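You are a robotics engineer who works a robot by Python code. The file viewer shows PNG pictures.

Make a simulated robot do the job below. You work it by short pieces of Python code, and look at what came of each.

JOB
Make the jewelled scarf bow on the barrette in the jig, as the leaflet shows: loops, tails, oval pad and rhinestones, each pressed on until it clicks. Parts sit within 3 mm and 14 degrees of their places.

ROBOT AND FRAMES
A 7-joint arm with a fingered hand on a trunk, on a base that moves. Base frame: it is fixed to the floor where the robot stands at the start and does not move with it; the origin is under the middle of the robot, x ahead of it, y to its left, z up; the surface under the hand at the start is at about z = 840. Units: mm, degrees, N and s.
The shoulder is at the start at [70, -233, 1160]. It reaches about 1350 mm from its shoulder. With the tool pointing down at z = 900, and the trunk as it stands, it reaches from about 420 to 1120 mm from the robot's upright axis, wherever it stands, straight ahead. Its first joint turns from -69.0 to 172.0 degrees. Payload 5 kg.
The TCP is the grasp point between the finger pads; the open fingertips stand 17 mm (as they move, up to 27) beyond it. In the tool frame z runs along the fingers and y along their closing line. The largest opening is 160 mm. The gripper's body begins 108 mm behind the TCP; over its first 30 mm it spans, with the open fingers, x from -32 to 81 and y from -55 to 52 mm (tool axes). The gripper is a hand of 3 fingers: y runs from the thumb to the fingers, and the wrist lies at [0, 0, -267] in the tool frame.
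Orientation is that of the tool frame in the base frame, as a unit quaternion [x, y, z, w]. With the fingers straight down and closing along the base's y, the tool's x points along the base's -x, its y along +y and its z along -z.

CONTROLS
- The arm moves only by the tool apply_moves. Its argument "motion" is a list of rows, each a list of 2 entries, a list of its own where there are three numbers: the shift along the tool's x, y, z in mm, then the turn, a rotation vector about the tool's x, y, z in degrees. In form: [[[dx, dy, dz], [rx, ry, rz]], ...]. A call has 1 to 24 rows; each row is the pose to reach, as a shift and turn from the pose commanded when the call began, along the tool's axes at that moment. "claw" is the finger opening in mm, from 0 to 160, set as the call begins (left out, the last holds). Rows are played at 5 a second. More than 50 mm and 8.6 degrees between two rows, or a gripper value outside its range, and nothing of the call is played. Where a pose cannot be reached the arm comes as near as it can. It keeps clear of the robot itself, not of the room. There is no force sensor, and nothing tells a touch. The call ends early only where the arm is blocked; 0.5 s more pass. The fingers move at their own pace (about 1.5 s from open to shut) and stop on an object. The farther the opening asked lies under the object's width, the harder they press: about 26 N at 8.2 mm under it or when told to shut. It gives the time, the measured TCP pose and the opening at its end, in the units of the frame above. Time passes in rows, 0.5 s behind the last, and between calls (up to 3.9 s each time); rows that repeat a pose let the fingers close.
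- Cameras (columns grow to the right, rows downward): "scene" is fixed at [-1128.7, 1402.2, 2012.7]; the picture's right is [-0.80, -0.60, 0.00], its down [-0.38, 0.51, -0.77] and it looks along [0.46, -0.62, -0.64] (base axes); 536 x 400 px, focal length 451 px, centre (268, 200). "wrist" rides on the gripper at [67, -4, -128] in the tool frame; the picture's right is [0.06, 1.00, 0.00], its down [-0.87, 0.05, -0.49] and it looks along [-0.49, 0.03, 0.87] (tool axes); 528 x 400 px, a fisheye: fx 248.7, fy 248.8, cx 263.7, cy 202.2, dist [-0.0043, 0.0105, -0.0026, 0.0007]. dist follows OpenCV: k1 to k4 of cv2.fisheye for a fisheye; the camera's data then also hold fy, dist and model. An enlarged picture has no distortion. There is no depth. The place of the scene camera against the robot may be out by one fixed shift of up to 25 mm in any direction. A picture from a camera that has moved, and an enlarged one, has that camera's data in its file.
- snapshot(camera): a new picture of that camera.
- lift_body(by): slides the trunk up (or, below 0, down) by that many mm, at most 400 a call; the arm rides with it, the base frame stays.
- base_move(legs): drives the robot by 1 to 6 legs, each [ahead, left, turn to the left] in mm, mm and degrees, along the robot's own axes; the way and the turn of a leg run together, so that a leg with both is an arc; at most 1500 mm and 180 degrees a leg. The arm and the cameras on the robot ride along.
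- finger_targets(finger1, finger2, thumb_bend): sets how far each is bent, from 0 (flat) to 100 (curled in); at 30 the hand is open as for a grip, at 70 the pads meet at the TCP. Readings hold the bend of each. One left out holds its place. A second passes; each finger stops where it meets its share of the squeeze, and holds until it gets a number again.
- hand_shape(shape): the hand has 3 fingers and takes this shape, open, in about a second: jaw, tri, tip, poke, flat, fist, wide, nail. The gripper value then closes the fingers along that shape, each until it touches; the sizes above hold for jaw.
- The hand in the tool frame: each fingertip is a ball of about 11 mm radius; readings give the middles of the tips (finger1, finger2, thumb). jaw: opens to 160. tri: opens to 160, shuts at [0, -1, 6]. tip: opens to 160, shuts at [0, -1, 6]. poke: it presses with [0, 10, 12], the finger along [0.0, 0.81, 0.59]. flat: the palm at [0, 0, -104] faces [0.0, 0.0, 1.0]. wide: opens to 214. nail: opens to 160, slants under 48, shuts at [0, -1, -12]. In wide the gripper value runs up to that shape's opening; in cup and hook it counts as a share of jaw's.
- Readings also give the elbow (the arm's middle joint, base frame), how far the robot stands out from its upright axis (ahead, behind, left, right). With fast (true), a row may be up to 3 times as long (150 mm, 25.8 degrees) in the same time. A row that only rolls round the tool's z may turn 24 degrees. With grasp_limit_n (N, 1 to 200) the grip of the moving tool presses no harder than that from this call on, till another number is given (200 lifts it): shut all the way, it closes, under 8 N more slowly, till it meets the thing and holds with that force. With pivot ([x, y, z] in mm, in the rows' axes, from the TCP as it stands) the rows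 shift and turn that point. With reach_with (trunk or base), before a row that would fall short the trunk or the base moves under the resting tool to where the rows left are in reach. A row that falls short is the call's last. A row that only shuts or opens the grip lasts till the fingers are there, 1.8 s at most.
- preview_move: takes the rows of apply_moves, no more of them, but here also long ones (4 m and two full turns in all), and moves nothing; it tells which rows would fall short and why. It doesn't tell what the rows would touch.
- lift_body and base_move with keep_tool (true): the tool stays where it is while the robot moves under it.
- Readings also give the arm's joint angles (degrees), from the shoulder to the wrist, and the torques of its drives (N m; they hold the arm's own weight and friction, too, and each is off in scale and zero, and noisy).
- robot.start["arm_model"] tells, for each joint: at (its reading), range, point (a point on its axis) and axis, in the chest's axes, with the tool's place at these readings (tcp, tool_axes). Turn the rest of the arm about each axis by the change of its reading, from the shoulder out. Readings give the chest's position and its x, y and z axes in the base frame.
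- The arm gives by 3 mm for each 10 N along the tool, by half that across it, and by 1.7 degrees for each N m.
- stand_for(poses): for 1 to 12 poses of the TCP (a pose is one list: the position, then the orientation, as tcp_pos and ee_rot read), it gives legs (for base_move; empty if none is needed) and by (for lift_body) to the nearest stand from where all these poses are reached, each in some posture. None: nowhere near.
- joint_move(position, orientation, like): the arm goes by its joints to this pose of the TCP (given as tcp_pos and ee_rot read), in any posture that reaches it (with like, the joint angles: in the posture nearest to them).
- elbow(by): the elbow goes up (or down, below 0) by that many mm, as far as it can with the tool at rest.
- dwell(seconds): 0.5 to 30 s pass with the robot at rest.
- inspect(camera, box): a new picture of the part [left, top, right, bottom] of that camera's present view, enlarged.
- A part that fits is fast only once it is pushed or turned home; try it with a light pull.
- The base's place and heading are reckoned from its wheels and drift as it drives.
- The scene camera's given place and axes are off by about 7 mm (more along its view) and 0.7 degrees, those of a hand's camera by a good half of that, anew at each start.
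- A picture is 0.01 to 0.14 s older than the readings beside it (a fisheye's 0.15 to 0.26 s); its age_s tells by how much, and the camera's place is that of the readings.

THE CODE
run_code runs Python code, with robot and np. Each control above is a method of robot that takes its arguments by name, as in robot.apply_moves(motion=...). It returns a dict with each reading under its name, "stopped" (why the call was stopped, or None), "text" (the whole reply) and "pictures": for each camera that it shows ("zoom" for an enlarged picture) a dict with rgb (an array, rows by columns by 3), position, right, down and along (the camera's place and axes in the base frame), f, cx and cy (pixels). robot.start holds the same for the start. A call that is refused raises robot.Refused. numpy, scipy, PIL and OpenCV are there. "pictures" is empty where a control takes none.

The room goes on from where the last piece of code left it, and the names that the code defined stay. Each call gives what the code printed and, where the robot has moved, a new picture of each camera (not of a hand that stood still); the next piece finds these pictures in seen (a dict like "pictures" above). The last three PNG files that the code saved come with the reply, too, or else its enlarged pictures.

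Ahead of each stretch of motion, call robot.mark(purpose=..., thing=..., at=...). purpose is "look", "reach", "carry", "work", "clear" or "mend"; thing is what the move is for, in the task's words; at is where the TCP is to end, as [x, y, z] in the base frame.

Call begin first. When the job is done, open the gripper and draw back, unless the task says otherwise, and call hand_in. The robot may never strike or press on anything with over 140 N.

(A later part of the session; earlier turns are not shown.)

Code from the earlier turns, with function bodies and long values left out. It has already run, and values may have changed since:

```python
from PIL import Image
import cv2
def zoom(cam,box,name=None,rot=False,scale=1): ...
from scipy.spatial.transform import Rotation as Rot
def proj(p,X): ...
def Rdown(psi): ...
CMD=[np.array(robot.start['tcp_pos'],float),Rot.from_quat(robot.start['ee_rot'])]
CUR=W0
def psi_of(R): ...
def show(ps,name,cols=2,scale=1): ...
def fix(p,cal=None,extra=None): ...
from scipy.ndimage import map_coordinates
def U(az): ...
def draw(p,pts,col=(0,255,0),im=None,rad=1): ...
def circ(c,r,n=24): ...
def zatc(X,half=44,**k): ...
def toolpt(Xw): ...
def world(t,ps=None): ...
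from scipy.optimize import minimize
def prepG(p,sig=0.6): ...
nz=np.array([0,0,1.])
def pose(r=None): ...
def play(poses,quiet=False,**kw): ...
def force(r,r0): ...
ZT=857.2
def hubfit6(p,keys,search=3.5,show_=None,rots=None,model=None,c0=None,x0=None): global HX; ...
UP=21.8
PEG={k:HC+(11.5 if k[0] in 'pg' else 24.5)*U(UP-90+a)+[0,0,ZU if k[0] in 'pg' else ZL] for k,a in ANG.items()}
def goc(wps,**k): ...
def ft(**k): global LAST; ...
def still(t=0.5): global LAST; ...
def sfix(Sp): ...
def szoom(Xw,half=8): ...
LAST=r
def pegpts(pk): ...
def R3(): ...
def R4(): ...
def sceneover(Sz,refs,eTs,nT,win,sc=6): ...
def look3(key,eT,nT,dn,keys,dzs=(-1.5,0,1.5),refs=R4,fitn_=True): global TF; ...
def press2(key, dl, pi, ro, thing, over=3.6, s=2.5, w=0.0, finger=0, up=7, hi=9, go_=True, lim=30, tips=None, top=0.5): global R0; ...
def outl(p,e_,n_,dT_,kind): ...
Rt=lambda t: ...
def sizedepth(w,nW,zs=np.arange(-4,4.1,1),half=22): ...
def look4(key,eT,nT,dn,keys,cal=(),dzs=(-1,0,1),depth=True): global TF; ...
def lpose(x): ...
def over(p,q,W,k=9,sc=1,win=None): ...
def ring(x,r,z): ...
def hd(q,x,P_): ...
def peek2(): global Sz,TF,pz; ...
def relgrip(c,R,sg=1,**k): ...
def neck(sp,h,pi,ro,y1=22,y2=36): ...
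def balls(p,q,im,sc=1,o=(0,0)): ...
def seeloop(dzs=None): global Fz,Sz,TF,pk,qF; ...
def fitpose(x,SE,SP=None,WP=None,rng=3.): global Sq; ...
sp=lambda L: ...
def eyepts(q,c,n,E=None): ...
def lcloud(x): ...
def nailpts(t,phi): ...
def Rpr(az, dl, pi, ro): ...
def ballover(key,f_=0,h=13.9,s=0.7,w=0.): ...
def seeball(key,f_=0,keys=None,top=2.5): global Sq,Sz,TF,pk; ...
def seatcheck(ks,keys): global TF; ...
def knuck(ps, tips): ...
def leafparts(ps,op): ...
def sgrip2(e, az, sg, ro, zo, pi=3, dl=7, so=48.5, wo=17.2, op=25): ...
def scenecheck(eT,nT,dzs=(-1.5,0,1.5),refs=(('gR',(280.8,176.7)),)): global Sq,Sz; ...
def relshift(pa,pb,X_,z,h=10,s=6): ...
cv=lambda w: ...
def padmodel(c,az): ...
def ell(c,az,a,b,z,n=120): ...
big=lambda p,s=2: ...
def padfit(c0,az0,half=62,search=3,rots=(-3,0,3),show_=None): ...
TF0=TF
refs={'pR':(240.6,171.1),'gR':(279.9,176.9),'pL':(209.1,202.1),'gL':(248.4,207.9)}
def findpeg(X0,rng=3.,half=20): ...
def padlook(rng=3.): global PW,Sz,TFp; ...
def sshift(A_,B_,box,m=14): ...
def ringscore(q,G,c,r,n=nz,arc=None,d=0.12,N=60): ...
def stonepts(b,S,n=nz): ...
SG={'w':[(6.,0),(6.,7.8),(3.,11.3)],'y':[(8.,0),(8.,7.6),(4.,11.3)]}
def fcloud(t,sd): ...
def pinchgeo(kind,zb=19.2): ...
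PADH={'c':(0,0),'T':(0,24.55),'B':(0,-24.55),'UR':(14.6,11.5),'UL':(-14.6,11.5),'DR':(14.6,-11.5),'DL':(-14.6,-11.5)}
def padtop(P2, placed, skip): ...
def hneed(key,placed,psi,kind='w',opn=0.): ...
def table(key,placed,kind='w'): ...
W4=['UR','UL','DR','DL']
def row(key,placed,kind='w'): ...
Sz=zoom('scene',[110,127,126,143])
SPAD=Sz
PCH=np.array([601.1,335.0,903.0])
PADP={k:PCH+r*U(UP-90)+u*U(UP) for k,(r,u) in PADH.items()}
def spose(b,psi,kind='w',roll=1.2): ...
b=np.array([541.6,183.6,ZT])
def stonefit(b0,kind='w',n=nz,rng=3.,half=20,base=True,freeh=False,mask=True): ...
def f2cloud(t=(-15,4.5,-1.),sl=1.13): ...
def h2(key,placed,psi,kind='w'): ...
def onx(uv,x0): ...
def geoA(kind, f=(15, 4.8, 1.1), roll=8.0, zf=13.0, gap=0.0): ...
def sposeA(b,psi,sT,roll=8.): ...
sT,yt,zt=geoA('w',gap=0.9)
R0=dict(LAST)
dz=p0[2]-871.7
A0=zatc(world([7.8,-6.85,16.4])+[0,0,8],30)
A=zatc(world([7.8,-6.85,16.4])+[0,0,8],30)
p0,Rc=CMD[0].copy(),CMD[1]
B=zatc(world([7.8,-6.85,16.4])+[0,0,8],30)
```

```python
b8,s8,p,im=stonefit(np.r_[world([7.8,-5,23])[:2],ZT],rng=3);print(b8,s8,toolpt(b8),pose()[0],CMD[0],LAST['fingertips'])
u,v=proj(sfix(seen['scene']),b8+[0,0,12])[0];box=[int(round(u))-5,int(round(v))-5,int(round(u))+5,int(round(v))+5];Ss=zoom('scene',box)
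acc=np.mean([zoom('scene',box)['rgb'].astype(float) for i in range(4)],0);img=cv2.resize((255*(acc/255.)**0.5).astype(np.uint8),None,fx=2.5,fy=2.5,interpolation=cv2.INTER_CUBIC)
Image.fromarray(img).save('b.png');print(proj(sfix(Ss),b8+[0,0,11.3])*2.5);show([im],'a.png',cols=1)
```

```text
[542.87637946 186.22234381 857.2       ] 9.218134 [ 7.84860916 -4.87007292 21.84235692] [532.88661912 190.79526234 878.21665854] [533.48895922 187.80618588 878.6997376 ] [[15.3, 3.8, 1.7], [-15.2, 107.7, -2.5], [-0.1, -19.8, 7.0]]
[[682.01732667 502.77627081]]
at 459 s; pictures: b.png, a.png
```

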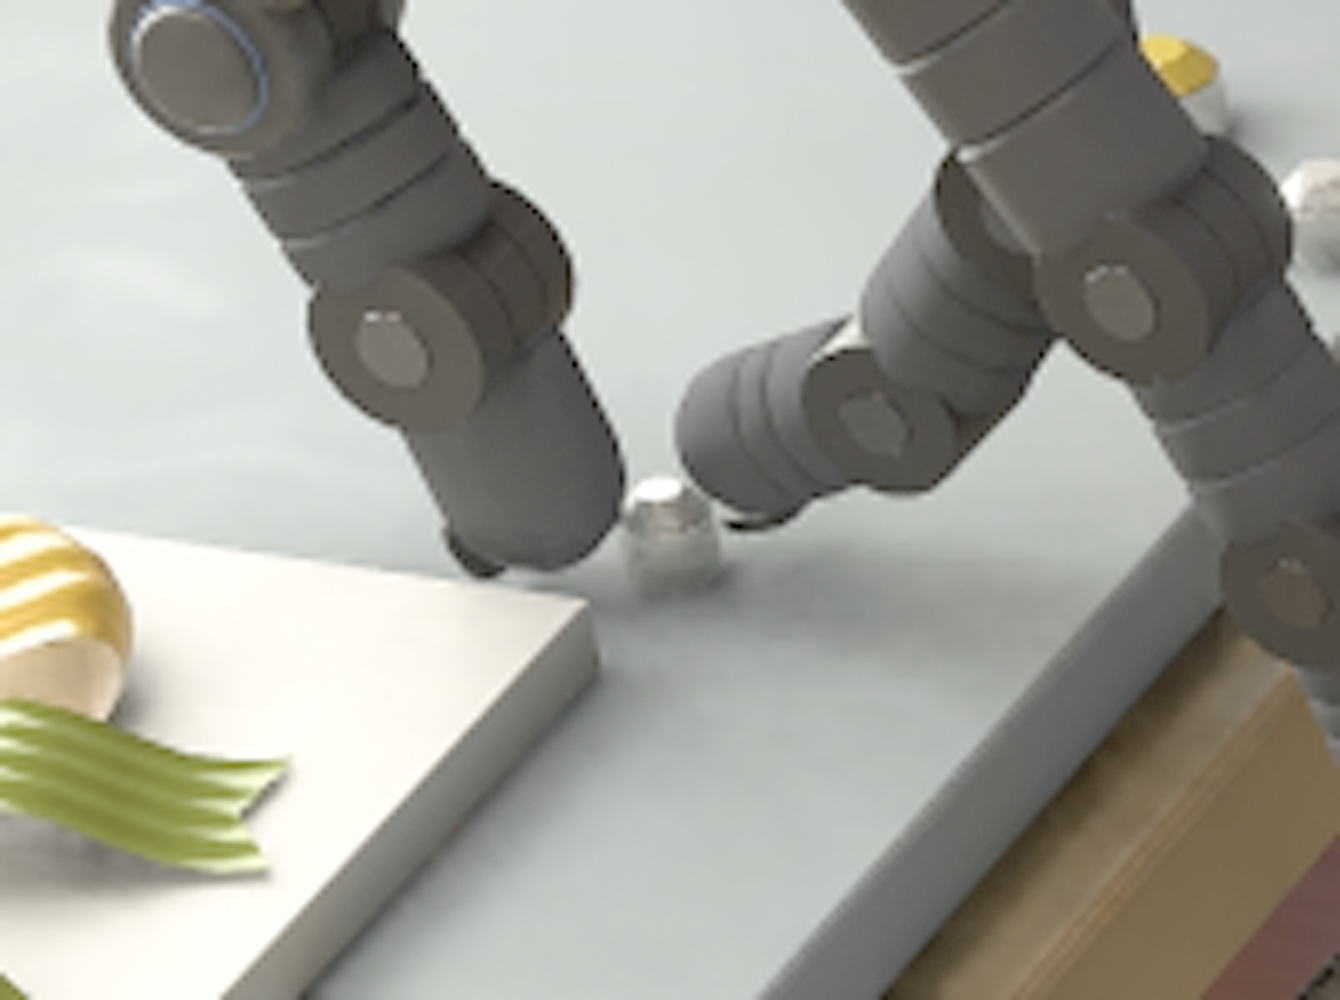

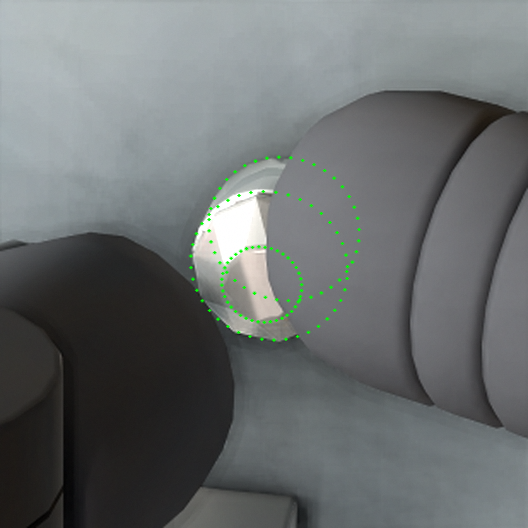

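```python
Sq=dict(Ss);off=np.array([658.5,489.])/2.5-0.3-proj(Ss,b8+[0,0,11.3])[0];Sq['cx']+=off[0];Sq['cy']+=off[1]
im=img.copy()
def dots(im,q,pts,col,sc=2.5,r=2):
    for a,c in (proj(q,pts)+0.5)*sc-0.5:cv2.circle(im,(int(round(a)),int(round(c))),r,col,-1)
dots(im,Sq,stonepts(b8,SG['w']),(0,255,0),r=1)
p_,R_=pose()
for t,r in (([15,4.5,1.2],10.5),([0,-19.6,6.3],11.7)):
    c=world(t);d=c-Sq['position'];d/=np.linalg.norm(d);Q=Rot.align_vectors([d],[nz])[0];dots(im,Sq,c+Q.apply(circ([0,0,0],r,48)),(255,0,255));dots(im,Sq,[c],(255,0,255),r=3);dots(im,Sq,[np.r_[c[:2],ZT]],(0,0,255),r=4);print(c[2]-ZT)
for z in range(0,16,2):dots(im,Sq,[np.r_[world([0,-30,18])[:2],ZT+z]],(255,0,0))
Image.fromarray(im[250:750,300:1000]).resize((1400,1000),Image.LANCZOS).save('b.png')
```

```text
19.13565874491883
17.445051362130243
at 459 s; pictures: b.png
```

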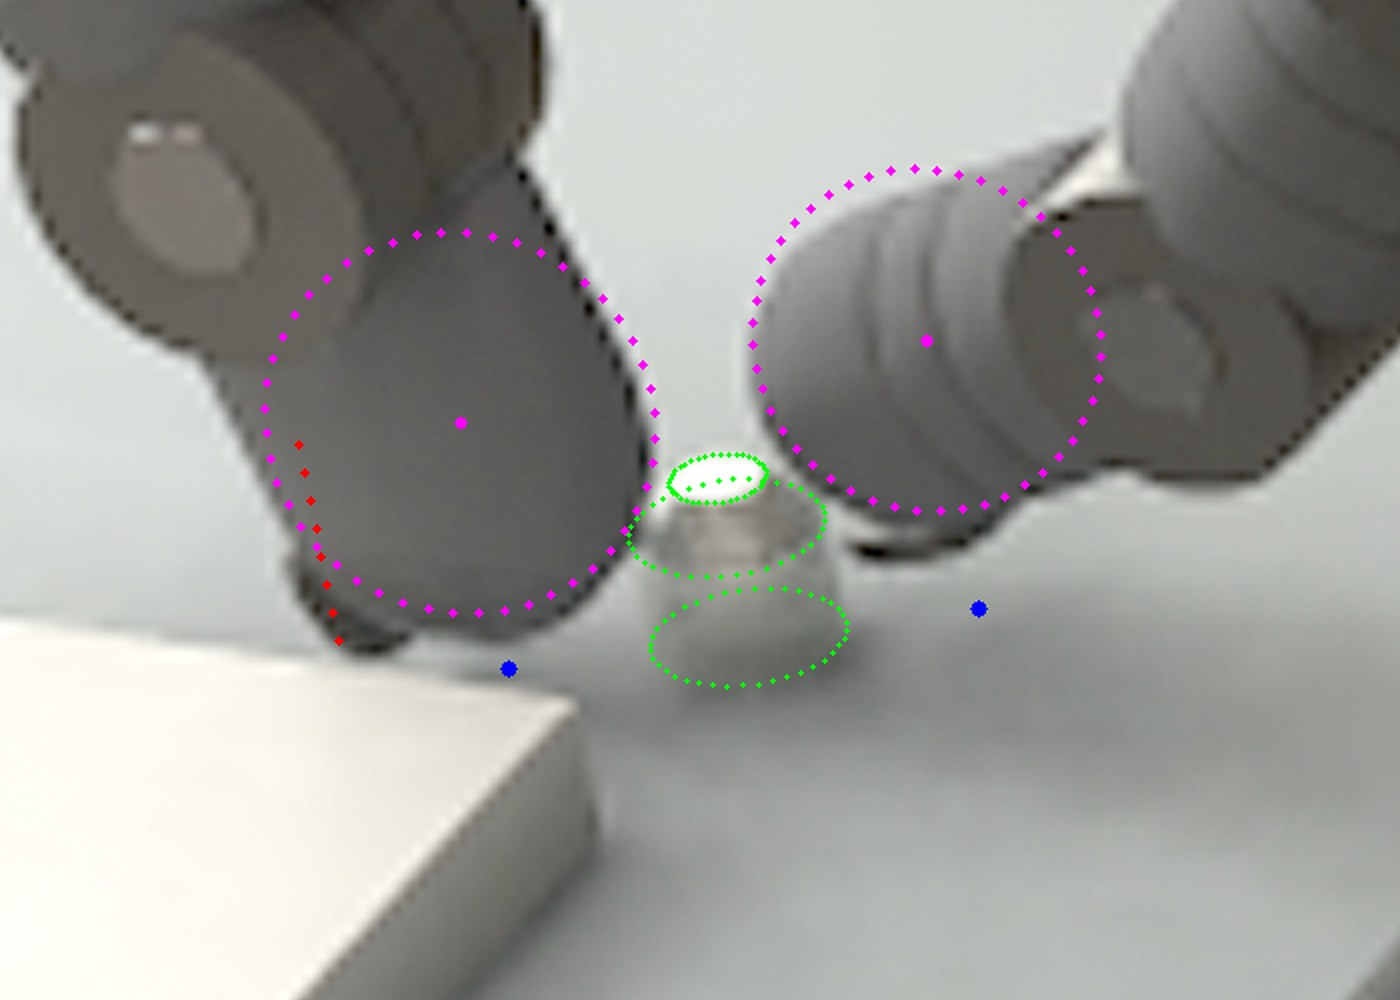

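```python
ZT2=858.5;b8=np.r_[b8[:2]+(fix(CUR)['position']-b8)[:2]*1.3/(fix(CUR)['position'][2]-ZT),ZT2];print(b8)
robot.mark(purpose='mend',thing='white rhinestone',at=[float(v) for v in b8+82*U(-41)+[0,0,36]])
p0,Rc=CMD[0].copy(),CMD[1]
play([(p0+[0,0,z],Rc) for z in (6,18,26)],grasp_limit_n=30,quiet=True)
ft(finger1=30.5,finger2=39.5,thumb_bend=85)
def cpose(b,psi,sT):R=Rdown(psi);return (np.array(b)-R.apply(sT),R)
hp=cpose(b8+[0,0,20],-131,[0,81,17.2]);print(hp[0])
robot.mark(purpose='reach',thing='white rhinestone',at=[float(v) for v in hp[0]-[0,0,20]])
goc([(hp[0]+[0,0,10],hp[1]),hp],v=24,w=7,blend=8);still();print(LAST['fingertips'],LAST['bend'])
A=zatc(world([0,81,20]),50);show([balls(A,fix(A),A['rgb'].copy()),szoom(b8+[15,-15,35],14)],'a.png')
```

```text
[542.90188095 185.68324822 858.5       ]
t 460.9 tcp [532.4 191.5 904. ] psi -70.1 err [-1.1  3.7 -0.7] rot err [ 0.04 -0.15 -0.12] w 37.8 stop None
  tips [[15.7, 60.6, 11.4], [-14.6, 84.6, 6.7], [-0.3, 16.0, -16.0]] bend [45.0, 33.0, 85.0]
  q [126.1, 19.9, -116.8, 131.7, -60.7, 9.3, 19.4] tq [37.75, 0.37, 12.02, -5.7, -0.29, 0.04, 0.12]
[604.03335695 132.54246687 895.7       ]
t 463.8 tcp [606.  130.7 895.7] psi -131.1 err [ 0.1  2.4 -1.1] rot err [-0.08 -0.16 -0.2 ] w 63.5 stop None
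  tips [[14.8, 90.6, 6.0], [-15.4, 72.8, 7.4], [-0.5, 16.2, -13.9]] bend [30.0, 39.0, 85.0]
  q [123.4, 29.6, -119.6, 125.1, -64.1, 16.8, 64.3] tq [39.68, -4.07, 14.95, -5.57, -0.18, 0.14, 0.17]
[[14.8, 90.6, 6.0], [-15.4, 72.8, 7.4], [-0.5, 16.2, -13.9]] [30.0, 39.0, 85.0]
at 464 s; pictures: scene, wrist, a.png
```

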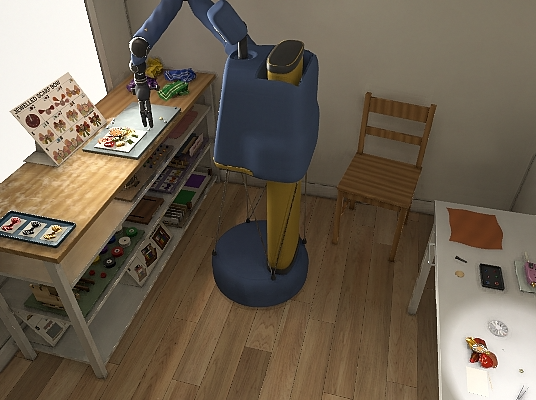

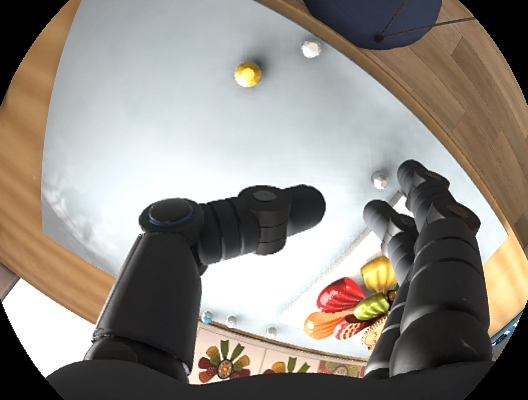

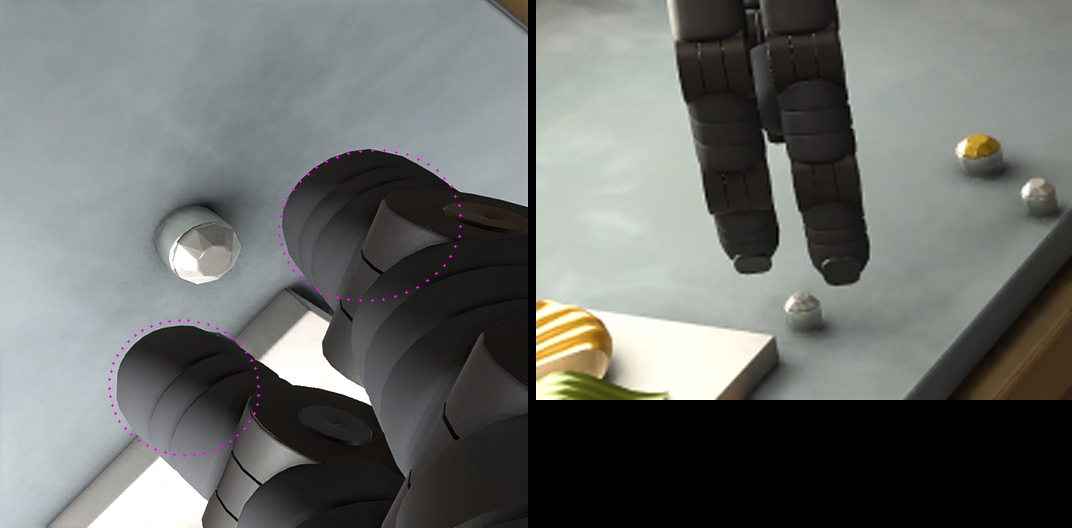

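```python
b9,s9,p,im=stonefit(b8,rng=3);print(b9,s9,toolpt(b9),pose()[0],CMD[0])
gp=cpose(b9,-131,[0,81.5,17.3]);R0=dict(LAST);dv=gp[0]-pose()[0];dv[2]=876.3-CMD[0][2];print(dv);p0,Rc=CMD[0].copy(),CMD[1]
play([(p0+np.r_[dv[:2]*min(1,2.5*t),dv[2]*t],Rc) for t in (0.15,0.4,0.65,0.85,0.96,1.0,1.0001,1.0002)],grasp_limit_n=8);print('force',force(LAST,R0))
b9,s9,p,im=stonefit(b9,rng=3);print(b9,s9,toolpt(b9),pose()[0],CMD[0])
def sideview(c,name='b.png',h=5):
    u,v=proj(sfix(seen['scene']),c)[0];Ss=zoom('scene',[int(round(u))-h,int(round(v))-h,int(round(u))+h,int(round(v))+h]);return (255*(Ss['rgb']/255.)**0.55).astype(np.uint8)
A=zatc(b9+[0,0,8],40);show([im,balls(A,fix(A),A['rgb'].copy()),cv2.resize(sideview(b9+[0,0,12])[100:300,168:368],None,fx=2.64,fy=2.64,interpolation=cv2.INTER_CUBIC)],'a.png',cols=3)
```

```text
[543.80188095 184.33324822 858.5       ] 12.862315 [-0.83430476 82.09516765 37.41380648] [605.47489835 129.99406717 895.69943356] [605.94458366 128.34837593 896.79622526]
[ -0.16418662   0.87037019 -20.49622526]
t 465.9 tcp [605.4 131.8 875.5] psi -131.1 err [-0.4  2.6 -0.8] rot err [-0.13 -0.05 -0.2 ] w 64.0 stop None
  tips [[14.8, 90.6, 6.0], [-15.4, 72.8, 7.4], [0.4, 14.7, -11.8]] bend [30.0, 39.0, 85.0]
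  q [121.6, 29.3, -120.1, 125.0, -63.6, 14.7, 64.4] tq [42.86, -1.22, 14.02, -4.04, -0.25, -0.13, 0.22]
force [-0.  -0.2 -2.9]
[543.50188095 185.83324822 858.5       ] 13.996702 [-0.56492266 81.87205294 17.18444656] [605.01667481 131.69971528 875.35669431] [605.78039704 129.21874611 876.29590075]
at 466 s; pictures: scene, wrist, a.png
```

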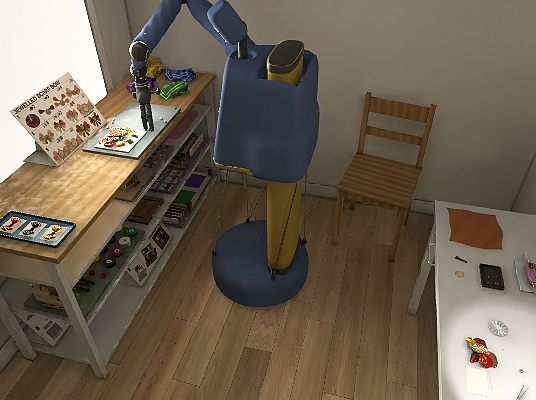

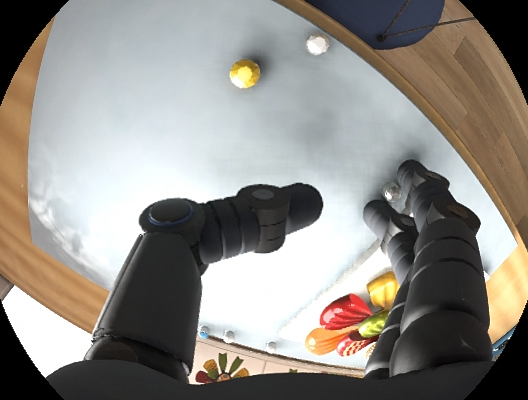

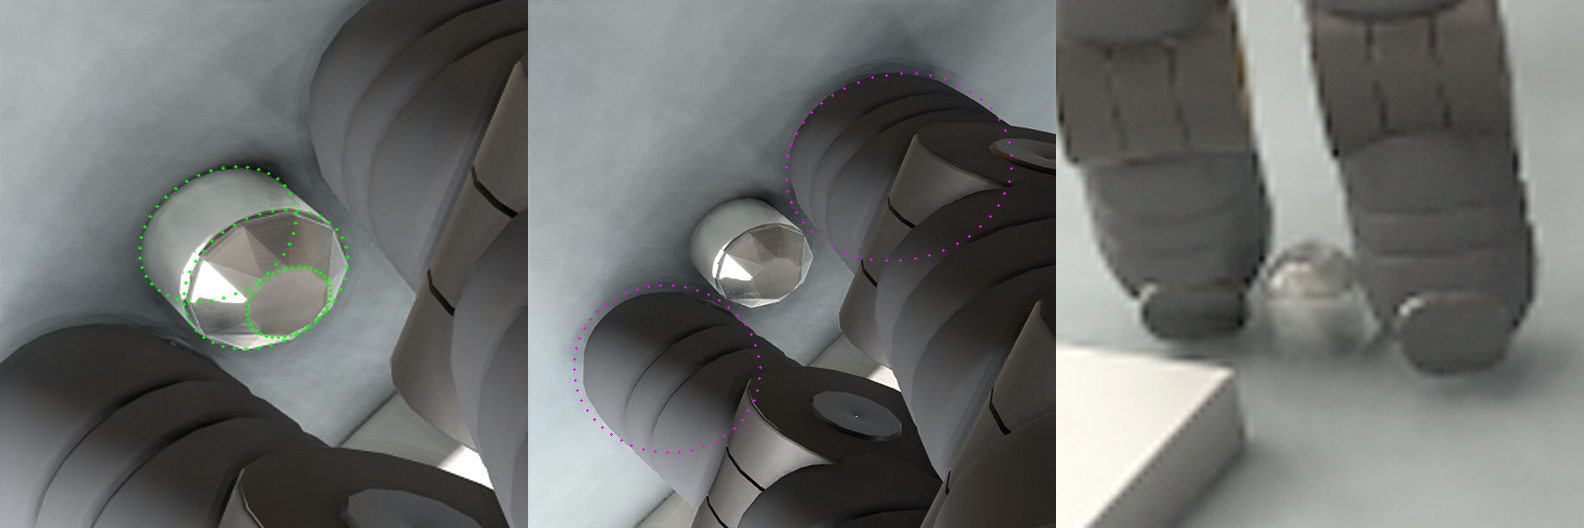

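```python
ft(finger1=34.0,finger2=35.5)
b10,s10,p,im=stonefit(b9,rng=3);print(b10,s10,toolpt(b10),'force',force(LAST,R0))
A=zatc(b9+[0,0,8],40);sv=lambda c:cv2.resize(sideview(c)[100:300,168:368],None,fx=2.64,fy=2.64,interpolation=cv2.INTER_CUBIC)
show([im,balls(A,fix(A),A['rgb'].copy()),sv(b9+[0,0,12])],'a.png',cols=3)
```

```text
t 467.2 tcp [605.3 131.8 875.6] psi -131.1 err [-0.5  2.6 -0.7] rot err [-0.08 -0.16 -0.2 ] w 61.9 stop None
  tips [[14.7, 87.8, 6.0], [-14.6, 81.2, 6.0], [0.4, 14.7, -11.8]] bend [31.0, 35.0, 85.0]
  q [121.6, 29.3, -120.1, 125.0, -63.6, 14.7, 64.4] tq [41.46, -0.68, 14.26, -3.86, -0.1, 0.1, -0.06]
[542.00188095 185.43324822 858.5       ] 13.060066 [ 0.68737757 82.67987901 17.29565857] force [ 0.7 -0.6 -1.5]
at 468 s; pictures: scene, wrist, a.png
```

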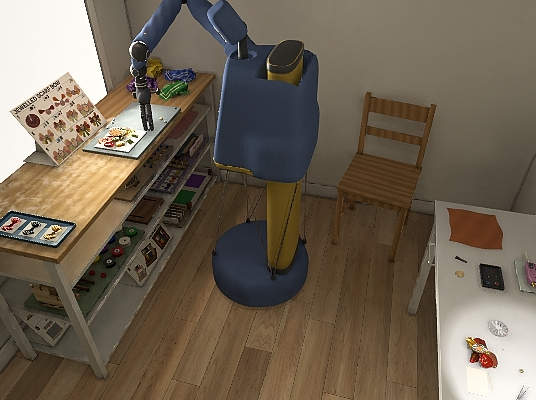

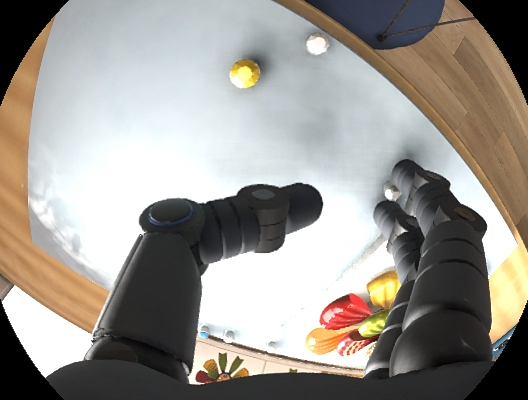

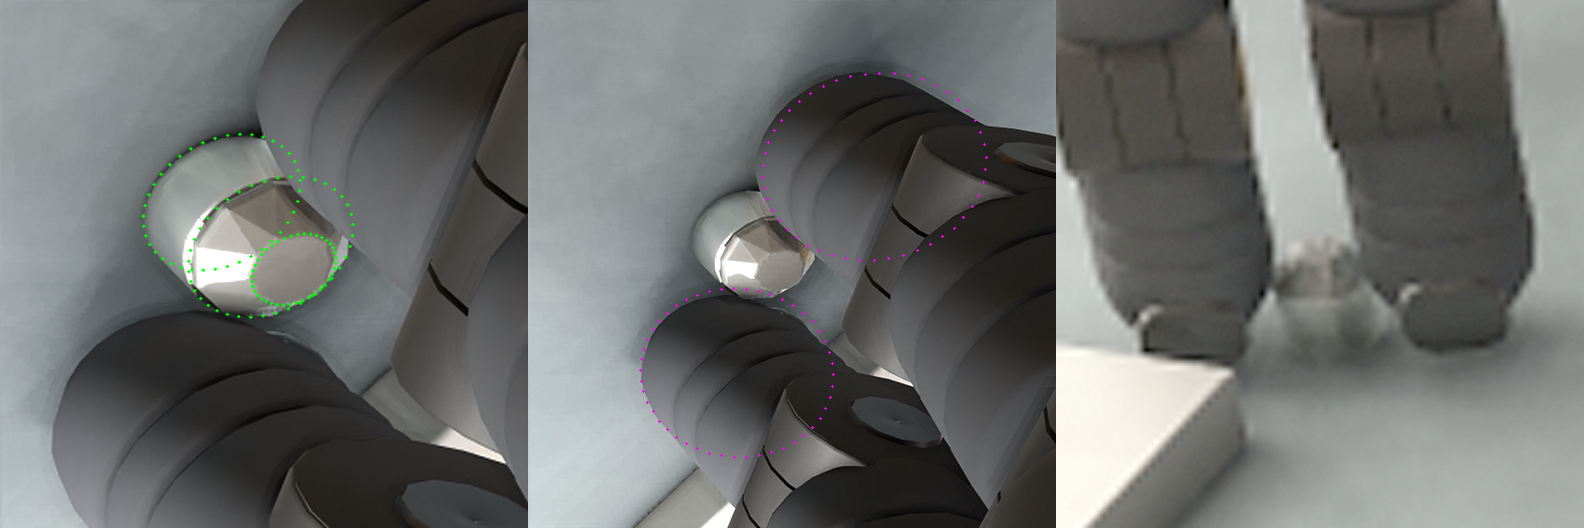

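```python
robot.mark(purpose='carry',thing='white rhinestone',at=[float(v) for v in cpose(PADP['DL']-[0,0,4.7],-131,[0,82,17.3])[0]])
sTn=toolpt(b10);p0,Rc=CMD[0].copy(),CMD[1]
play([(p0+[0,0,z],Rc) for z in (0.002,0.004,0.7,2,4.5,7,8,8.002,8.004)]);print('force',force(LAST,R0))
b11,s11,p,im=stonefit(world(sTn),rng=3);print(b11,s11,toolpt(b11))
A=zatc(b11+[0,0,8],40)
show([im,balls(A,fix(A),A['rgb'].copy()),sv(b9+[0,0,12])],'a.png',cols=3)
```

```text
t 470.0 tcp [604.6 132.  884.2] psi -131.1 err [-1.2  2.8 -0.1] rot err [-0.08 -0.16 -0.2 ] w 56.6 stop None
  tips [[15.3, 82.5, 7.9], [-15.0, 81.4, 7.2], [0.4, 14.7, -11.8]] bend [34.0, 35.0, 85.0]
  q [122.1, 29.4, -119.6, 124.9, -64.0, 15.5, 64.3] tq [40.55, -3.18, 14.36, -6.26, -0.35, 0.11, -0.05]
force [-0.1 -0.4 -0.5]
[545.29518184 183.43377623 866.80649862] 10.972618 [ 0.91422907 78.51357337 17.27478295]
at 470 s; pictures: scene, wrist, a.png
```

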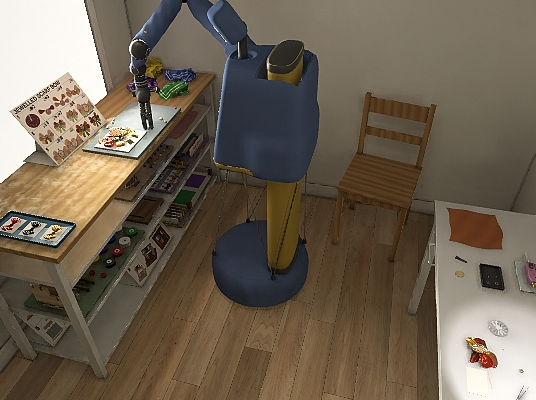

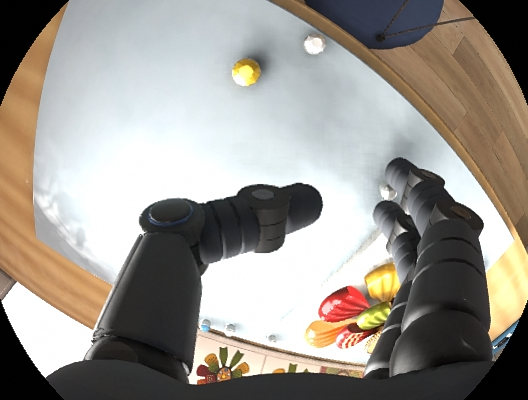

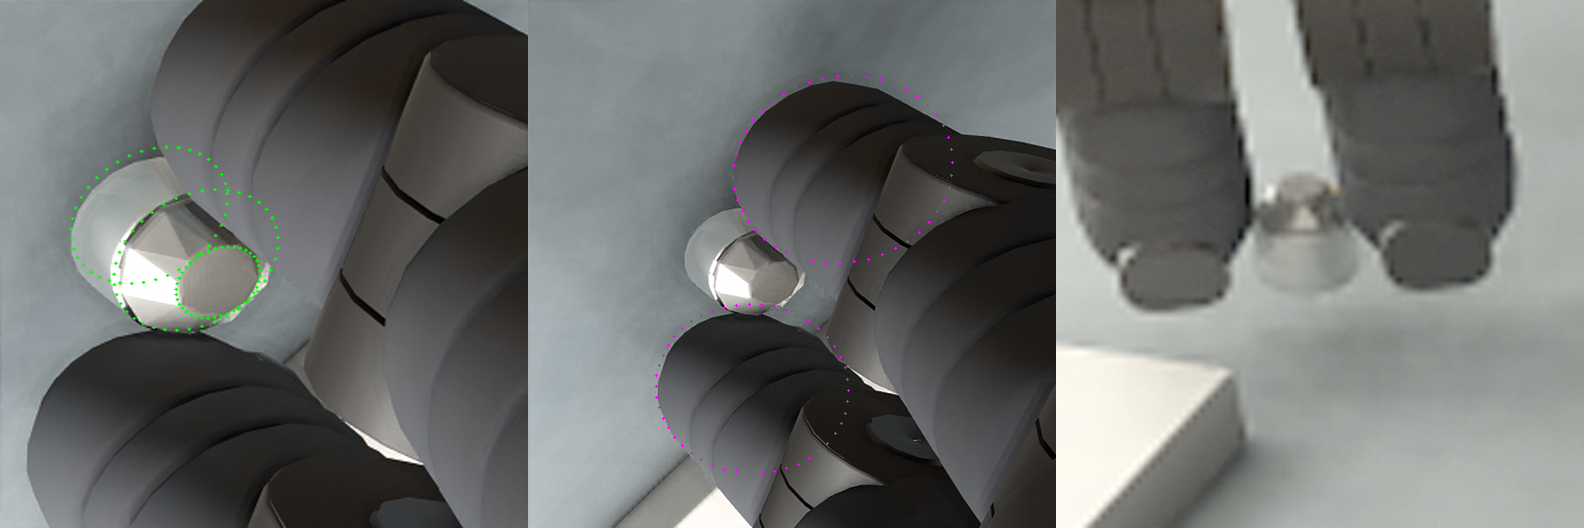

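```python
_k=np.arange(1400)+.5;_ph=np.arccos(1-2*_k/1400);_th=np.pi*(1+5**.5)*_k;_G=np.c_[np.cos(_th)*np.sin(_ph),np.sin(_th)*np.sin(_ph),np.cos(_ph)];_G=_G[_G[:,2]>-0.2]
def ccloud(t,sl=0.42,rr=10.7):
    t=np.array(t,float);a=np.array([0,-np.sin(sl),np.cos(sl)]);d=np.array([0,np.cos(sl),np.sin(sl)]);nc=t+10.8*d-0.4*a;u=np.linspace(0,2*np.pi,28,endpoint=False)
    return np.vstack([t-a*s+rr*_G for s in (0,4,8)]+[nc+r*(np.outer(np.cos(u),a)+np.outer(np.sin(u),[1,0,0])) for r in (7,4.5)])
def hclip(key,placed,psi,y1=1.,y2=-1.,zf=11.):
    R=Rdown(psi-(UP-90));out=[]
    for t in ([15,y1,-zf],[-15,y2,-zf]):
        W=R.apply(ccloud(t));out.append((padtop(W[:,:2]+PADH[key],placed,key)-W[:,2]).max())
    return max(out)
PS3=np.arange(-170,31,10);print('     ',' '.join('%4d'%p for p in PS3))
def row3(key,placed,y=1.,yo=7.):
    print('%-2s %d c'%(key,len(placed)),' '.join('%4.1f'%hclip(key,placed,p,y,-y) for p in PS3),placed)
    print('     o',' '.join('%4.1f'%hclip(key,placed,p,yo,-yo) for p in PS3))
    print('     r',' '.join('%4.1f'%hclip(key,placed,p,-yo,yo) for p in PS3))
row3('DL',[]);row3('UL',['DL']);row3('DR',['DL']);row3('UR',['DL']);row3('UL',['DL','DR','UR']);row3('UR',['DL','DR','UL']);row3('DR',['DL','UL','UR']);row3('T',W4);row3('B',W4)
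```

```text
-170 -160 -150 -140 -130 -120 -110 -100  -90  -80  -70  -60  -50  -40  -30  -20  -10    0   10   20   30
DL 0 c -0.0  1.4  1.3  0.2  1.0  2.7  3.5  3.4  2.5  3.0 -0.3 -0.3  1.6  3.2  3.9  3.6  2.9  3.5 -0.0  1.3  1.3 []
     o  3.2  1.7  0.8  2.4  2.5  1.5  1.0  3.0  3.9  3.9  3.2  3.5  0.6 -0.3  1.6  3.2  4.2  4.1  3.5  3.5  1.6
     r  1.6  1.2  3.0  4.0  4.0  3.1  2.7 -0.3 -0.3  1.5  3.4  4.2  4.2  3.4  3.5  0.8  2.3  2.6  1.6  3.5  3.2
UL 1 c  8.7  9.6  9.6  9.3  9.8  6.9  3.8  3.8  3.2  4.0  0.6 -0.3  0.1  2.3  3.3  3.5  6.8  9.3  8.8  9.4  9.5 ['DL']
     o  4.0  7.2  9.4 10.2 10.2 10.6 10.7  7.7  4.1  4.3  3.7  3.7  2.7 -0.3  0.0  2.5  3.7  4.1  7.1  8.6  9.3
     r  9.6  8.3  8.2  4.3  4.2  3.7  2.4  2.4 -0.3  0.0  2.6  3.8  4.1  6.7  9.6 10.7 10.1 10.3  9.8  8.1  5.2
DR 1 c -0.0  1.4  1.3  0.2  3.4  2.8  3.7  3.8  3.4  2.0  3.5  3.6  2.8  2.4  3.4  3.5  2.9  1.4 -0.0  1.3  1.3 ['DL']
     o  3.5  4.0  1.8  2.4  2.5  1.5  3.4  2.9  4.1  4.2  3.8  3.6  5.1  5.4  4.3  2.5  3.9  3.9  3.6  1.9  0.9
     r  1.6  3.2  3.2  4.0  4.2  3.7  6.7  6.8  5.4  4.3  3.8  3.8  4.0  3.5  1.8  0.8  2.3  2.6  1.6  0.5  2.8
UR 1 c -0.0  1.3  1.3  0.3  3.5  2.9  3.6  3.4  2.4  0.5 -0.3  0.2  3.8  3.2  3.9  3.9  3.0  1.1 -0.0  1.4  1.3 ['DL']
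     o  3.5  3.5  1.6  2.4  2.4  3.5  2.7  3.2  4.0  4.0  3.0  1.2 -0.3 -0.2  3.5  3.4  4.2  4.1  3.2  1.7  0.8
     r  1.6  3.5  3.2  3.9  4.0  3.0  1.2 -0.3  1.6  3.5  3.4  4.1  4.1  3.3  1.6  3.4  2.3  2.6  1.6  1.2  3.0
UL 3 c  8.7  9.6  9.6  9.3  9.8  6.9  3.8  3.8  3.2  4.0  3.5  3.5  2.4  3.6  3.3  3.5  6.8  9.3  8.8  9.4  9.5 ['DL', 'DR', 'UR']
     o  4.0  7.2  9.4 10.2 10.2 10.6 10.7  7.7  4.1  4.3  3.7  3.7  5.2  5.5  7.5  3.4  3.7  4.1  7.1  8.6  9.3
     r  9.6  8.3  8.2  4.3  4.2  3.7  3.7  5.1  5.4  4.3  2.6  3.8  4.1  6.7  9.6 10.7 10.1 10.3  9.8  8.1  5.2
UR 3 c  8.7  9.6  9.6  9.3  9.8  6.9  3.6  3.4  2.5  2.0  3.5  3.6  3.8  3.2  3.9  3.9  6.8  9.3  8.8  9.4  9.5 ['DL', 'DR', 'UL']
     o  4.0  7.2  9.4 10.2 10.2 10.6 10.7  7.7  4.1  4.0  3.0  3.6  5.1  5.4  4.3  3.4  4.2  4.1  7.1  8.6  9.3
     r  9.6  8.3  8.2  4.3  4.0  3.0  6.7  6.8  5.4  4.3  3.4  4.1  4.1  6.7  9.6 10.7 10.1 10.3  9.8  8.1  5.2
DR 3 c  8.8  9.4  9.5  8.9  7.2  4.4  3.7  3.8  3.4  2.0  3.5  3.6  2.8  2.4  3.4  3.5  4.0  6.9  8.7  9.6  9.6 ['DL', 'UL', 'UR']
     o  7.1  8.6  9.3 10.2 10.3  9.7  8.1  5.2  4.1  4.2  3.8  3.6  5.1  5.4  4.3  2.5  3.9  3.9  4.0  7.2  9.4
     r  9.8  8.1  5.2  4.0  4.2  3.7  6.7  6.8  5.4  4.3  3.8  3.8  4.0  4.0  7.2  9.3 10.3 10.3  9.6  8.3  8.2
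T  4 c 10.1  7.1  4.4  7.4  9.4 10.4 10.8 10.8 10.6 10.7  9.1  8.7 10.6 10.6 10.8 10.8 10.5  9.5  7.8  4.7  5.6 ['UR', 'UL', 'DR', 'DL']
     o 10.8 10.7 10.2  8.1  4.5  7.1  9.4 10.6 11.0 11.0 10.7 10.7  9.7  8.6 10.4 10.3 10.9 11.0 10.8  9.9  8.2
     r  7.1  9.4 10.6 11.0 11.0 10.6 10.5  9.9  8.9 10.6 10.7 10.9 11.0 10.8 10.0  8.2  5.0  6.9  9.7 10.7 10.7
B  4 c  7.8  4.7  5.6  9.9 10.6 10.4 10.8 10.8 10.2  8.9  6.7  6.3  8.8 10.2 10.7 10.8 10.6 10.7 10.1  7.1  4.4 ['UR', 'UL', 'DR', 'DL']
     o 10.8  9.9  8.2  5.0  5.9  9.9 10.5 10.7 11.0 10.9 10.6  9.4  7.1  5.9  8.7 10.3 10.9 11.0 10.8 10.7 10.2
     r  9.7 10.7 10.7 11.0 11.0 10.6  9.5  7.1  5.9  8.7 10.2 10.9 11.0 10.8 10.2 10.1  7.6  3.8  7.1  9.4 10.6
at 470 s; pictures: none, as the robot has not moved
```

```python
for ps in (-150,-145,-140,-135,-130):print(ps,[round(hclip('DL',[],ps,a,c),1) for a,c in ((3.8,2.7),(9,-2.5),(14,2.7),(3.8,-8))])
sTn=np.array([0.5,78.8,17.3]);key='DL';hp=cpose(PADP[key]+[0,0,8],-140,sTn);p_,R_=pose();print(hp[0])
goc([(p_+[2,8,hp[0][2]-p_[2]+8],R_),(hp[0]+[0,0,10],hp[1]),hp],v=22,w=4,blend=18);still()
b11,s11,p,im=stonefit(world(sTn),rng=3);print(b11,s11,toolpt(b11),LAST['fingertips'])
A=zatc(PCH+[0,0,2],62)
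show([im,draw(A,np.array(list(PADP.values())),rad=2),zoom('scene',[110,127,126,143])],'a.png',cols=3)
```

```text
-150 [np.float64(-0.3), np.float64(1.6), np.float64(0.8), np.float64(0.4)]
-145 [np.float64(-0.3), np.float64(1.5), np.float64(0.8), np.float64(1.6)]
-140 [np.float64(-0.3), np.float64(1.2), np.float64(0.8), np.float64(2.3)]
-135 [np.float64(-0.3), np.float64(0.5), np.float64(0.6), np.float64(2.8)]
-130 [np.float64(-0.3), np.float64(-0.3), np.float64(-0.3), np.float64(3.0)]
[636.03512846 284.24225465 928.3       ]
t 472.7 tcp [634.1 283.2 928.7] psi -140.4 err [-2.4  2.4 -0.2] rot err [-0.13  0.22  0.01] w 57.3 stop None
  tips [[15.2, 82.7, 6.2], [-15.8, 80.2, 7.4], [0.4, 14.7, -11.8]] bend [34.0, 35.0, 85.0]
  q [121.6, 15.6, -115.7, 107.6, -65.6, 24.0, 72.0] tq [46.63, 2.71, 14.93, -8.21, -0.3, 0.39, 0.09]
[583.74044688 342.15997957 913.29346742] 13.5402775 [ 0.62261961 79.35674233 17.29844632] [[15.2, 82.7, 6.2], [-15.8, 80.2, 7.4], [0.4, 14.7, -11.8]]
at 473 s; pictures: scene, wrist, a.png
```

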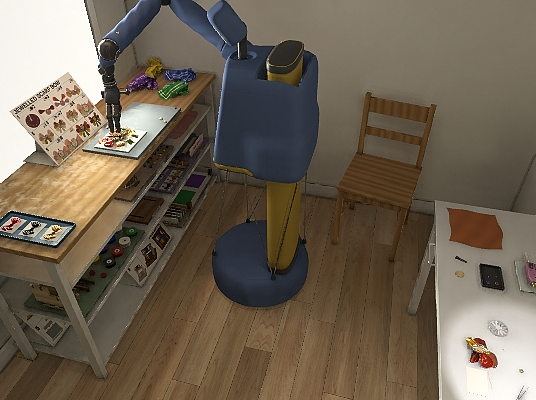

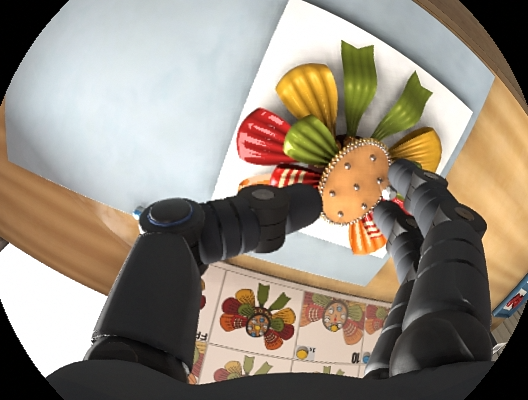

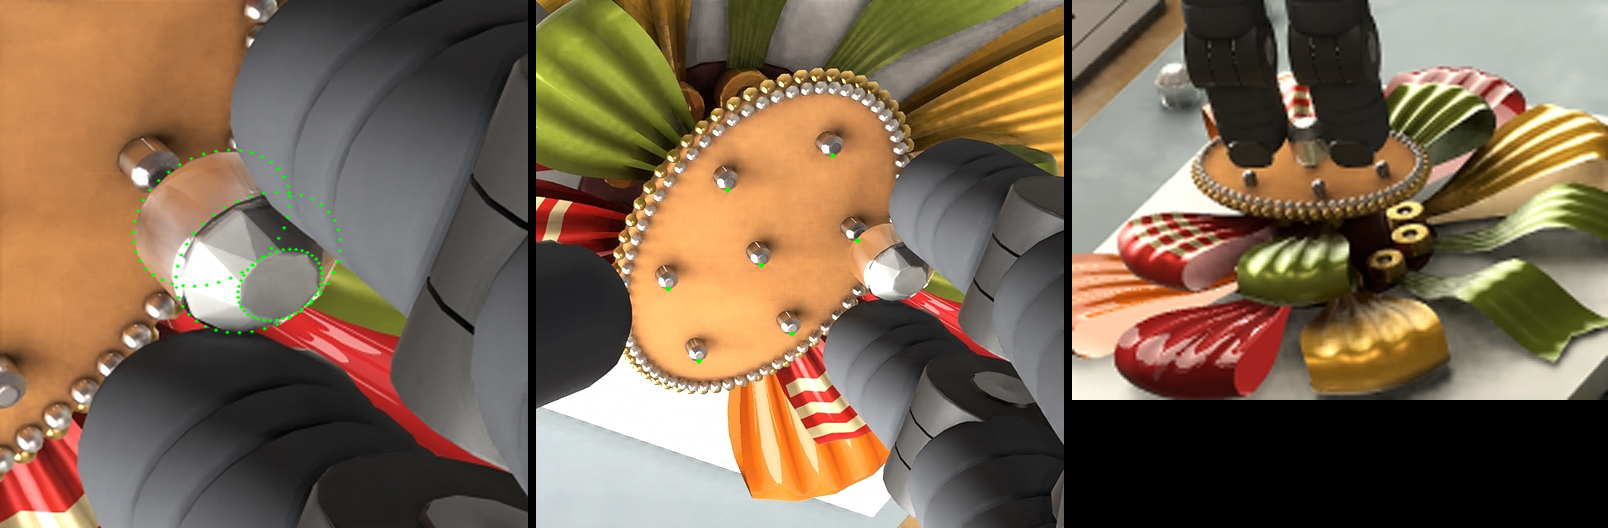

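```python
off=np.mean([np.array(refs[k])-proj(SPAD,TF0(PEG[k])+[0,0,1.])[0] for k in refs],0)
cH=TF0(PEG['c'])+[0,0,9.55];PP0={k:cH+r*U(UP-90+0.1)+u*U(UP+0.1) for k,(r,u) in PADH.items()}
u0,v0=150,115;im=cv2.resize(SPAD['rgb'][v0:v0+95,u0:u0+175],None,fx=8,fy=8,interpolation=cv2.INTER_CUBIC);im=(255*(im/255.)**0.8).astype(np.uint8)
for a,c in (proj(SPAD,np.vstack([pegpts(v) for v in PP0.values()]))+off-[u0,v0]+0.5)*8:cv2.circle(im,(int(a),int(c)),1,(0,255,0),-1)
Image.fromarray(im).save('a.png');print(off)
```

```text
[32.90591944 69.17528804]
at 473 s; pictures: a.png
```

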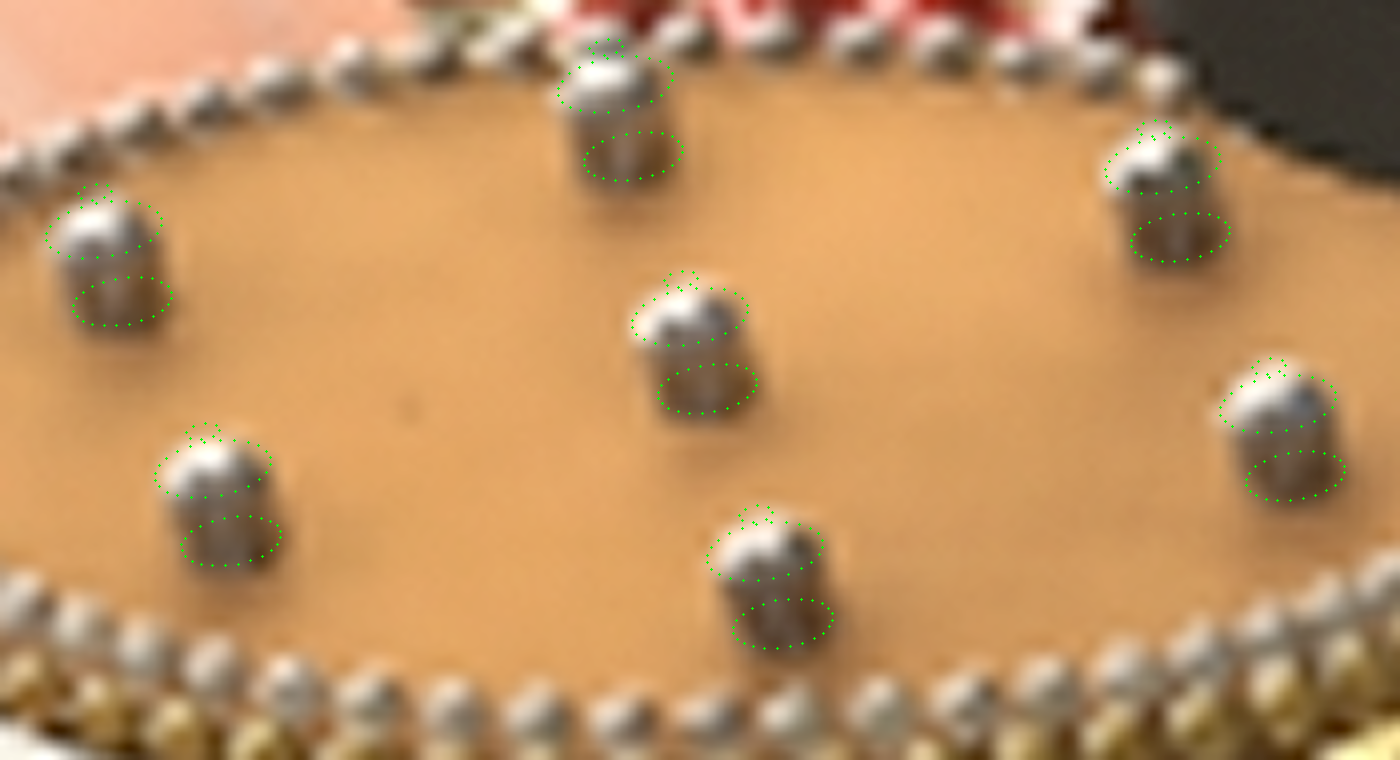

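```python
SUV={k:proj(SPAD,v)[0]+off+[-0.1,0.7] for k,v in PP0.items()}
def occl(Pw,o):
    m=np.zeros(len(Pw),bool);d=Pw-o;L=np.linalg.norm(d,axis=1);d/=L[:,None]
    for t in LAST['fingertips'][:2]:
        for s in np.arange(0,46,2.5):
            c=world(np.array(t)+([0,s*0.40,-s*0.92] if s<23 else [0,9.2-(s-23)*0.35,-21-(s-23)*0.93]));al=(c-o)@d.T
            m|=(np.linalg.norm((c-o)-d*al[:,None],axis=1)<11.6)&(al<L)
    return m
def stonefit2(b0,kind='w',n0=nz,rng=2.,half=18,tilt=True):
    S=SG[kind];p=zatc(np.array(b0)+6*n0,half);q=fix(p);o=q['position'];a=np.linspace(0,2*np.pi,90,endpoint=False);D=np.c_[np.cos(a),np.sin(a),0*a];v=(o-b0)*[1,1,0];v/=np.linalg.norm(v);w=np.cross(nz,v)
    parts=[(D[D@v>0.15]*(S[0][0]-0.08)+[0,0,0.25],D[D@v>0.15],1.2),(D[D@v>-0.2]*(S[1][0]-0.22)+[0,0,S[1][1]+0.1],D[D@v>-0.2],0.8),(D*(S[2][0]-0.1)+[0,0,S[2][1]],D,0.6)]
    hs=np.linspace(1,S[1][1]-0.5,12)
    for sg in(1,-1):parts.append((np.outer(hs,nz)+sg*w*(S[0][0]-0.06),np.tile(sg*w,(12,1)),1.5))
    Pm=np.vstack([x[0] for x in parts]);Nm=np.vstack([x[1] for x in parts]);Wm=np.concatenate([[x[2]]*len(x[0]) for x in parts])
    ok=~occl(b0+Rot.align_vectors([n0],[nz])[0].apply(Pm),o);Pm,Nm,Wm=Pm[ok],Nm[ok],Wm[ok]
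    def tf(x):
        n=n0+[x[2]/57.3,x[3]/57.3,0];n/=np.linalg.norm(n);return b0+[x[0],x[1],0]+5*(n0-n),n
    def sc(G,x,d):
        c,n=tf(x);Q=Rot.align_vectors([n],[nz])[0];A_=proj(q,c+Q.apply(Pm+Nm*d));B_=proj(q,c+Q.apply(Pm-Nm*d))
        df=np.array([map_coordinates(g,[A_[:,1],A_[:,0]],order=1,mode='nearest')-map_coordinates(g,[B_[:,1],B_[:,0]],order=1,mode='nearest') for g in G])
        return (Wm*np.sqrt(np.minimum(np.linalg.norm(df,axis=0),50)+1)).sum()/Wm.sum()
    G=prepG(p,2.2);g=np.arange(-rng,rng+.01,0.25);ts=[(0,0)]+([(a_,c_) for a_ in(-6,0,6) for c_ in(-6,0,6) if a_ or c_] if tilt else [])
    cand=sorted([(sc(G,(u,v_,*t),0.25),(u,v_,*t)) for t in ts for u in g for v_ in g],reverse=True)[:3];G=prepG(p,1.3);best=None
    for _,x0 in cand:
        fr=np.array([1,1,tilt,tilt]);s=minimize(lambda x:-sc(G,x*fr,0.16),x0,method='Nelder-Mead',options=dict(initial_simplex=np.vstack([x0,np.array(x0)+np.diag([.15,.15,2,2])]),xatol=.02,fatol=1e-3))
        if best is None or s.fun<best.fun:best=s
    c,n=tf(best.x*fr);return c,n,-best.fun,draw(p,c+Rot.align_vectors([n],[nz])[0].apply(Pm))
def padfit2(keys,search=2.5):
    global TPD
    e_=pose()[0]-CMD[0];c0=PCH+[e_[0]+0.3,e_[1]-2.4,0];PG={k:v-PCH+c0 for k,v in PADP.items()};Z=zatc(c0,50)
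    x,T,n,rms=hubfit6(Z,keys,model=PG,c0=c0,rots=[-1,0,1],search=search);TPD={k:T(v) for k,v in PG.items()};print('pad',np.round(TPD['c']-PCH,2),np.round(x[3:],2),round(rms,2));return Z
def slook(key,sT,keys,kind='w',dzs=(-1.5,0,1.5),tilt=True,rng=2.):
    global Sz,Sq
    Z=padfit2(keys);c,n,s,iv=stonefit2(world(sT),kind,tilt=tilt,rng=rng);Rr=pose()[1];ps=psi_of(Rr);o=fix(CUR)['position']
    print('stone base',np.round(toolpt(c),2),'axis (tool x,y)',np.round(np.degrees(Rr.inv().apply(n)[:2]),1),round(s,2))
    Sz=zoom('scene',[110,127,126,143]);off=np.mean([SUV[k]-proj(Sz,TPD[k])[0] for k in SUV],0);Sq=dict(Sz);Sq['cx']+=off[0];Sq['cy']+=off[1];ims=[]
    u,v=proj(Sq,c+[0,0,3])[0];x0,y0=int(u)-44,int(v)-48
    for dz in dzs:
        cc=o+(c-o)*(c[2]+dz-o[2])/(c[2]-o[2]);d=cc-TPD[key];print(dz,'base minus peg (tool x, tool y, up)',np.round([d@U(ps),d@U(ps-90),d[2]],2))
        im=cv2.resize(Sz['rgb'][y0:y0+96,x0:x0+88],None,fx=6,fy=6,interpolation=cv2.INTER_CUBIC);im=(255*(im/255.)**0.6).astype(np.uint8)
        for a,b_ in (proj(Sq,np.vstack([stonepts(cc,SG[kind],n),pegpts(TPD[key])[:32]]))-[x0,y0]+0.5)*6:cv2.circle(im,(int(a),int(b_)),1,(0,255,0),-1)
        ims.append(im)
    show(ims,'b.png',cols=3);show([iv,draw(Z,np.vstack([pegpts(TPD[k])[:32] for k in TPD]))],'a.png');return toolpt(c),n
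sT1,n1=slook('DL',toolpt(b11),['c','T','B','UR','UL','DR'])
```

```text
pad [-1.1  -1.3   0.63] [-0.05 -0.49 -0.41] 0.32
stone base [ 0.62 79.24 17.3 ] axis (tool x,y) [0.4 0.5] 6.46
-1.5 base minus peg (tool x, tool y, up) [0.11 0.21 8.31]
0 base minus peg (tool x, tool y, up) [ 0.77 -0.69  9.81]
1.5 base minus peg (tool x, tool y, up) [ 1.44 -1.59 11.31]
at 473 s; pictures: b.png, a.png
```

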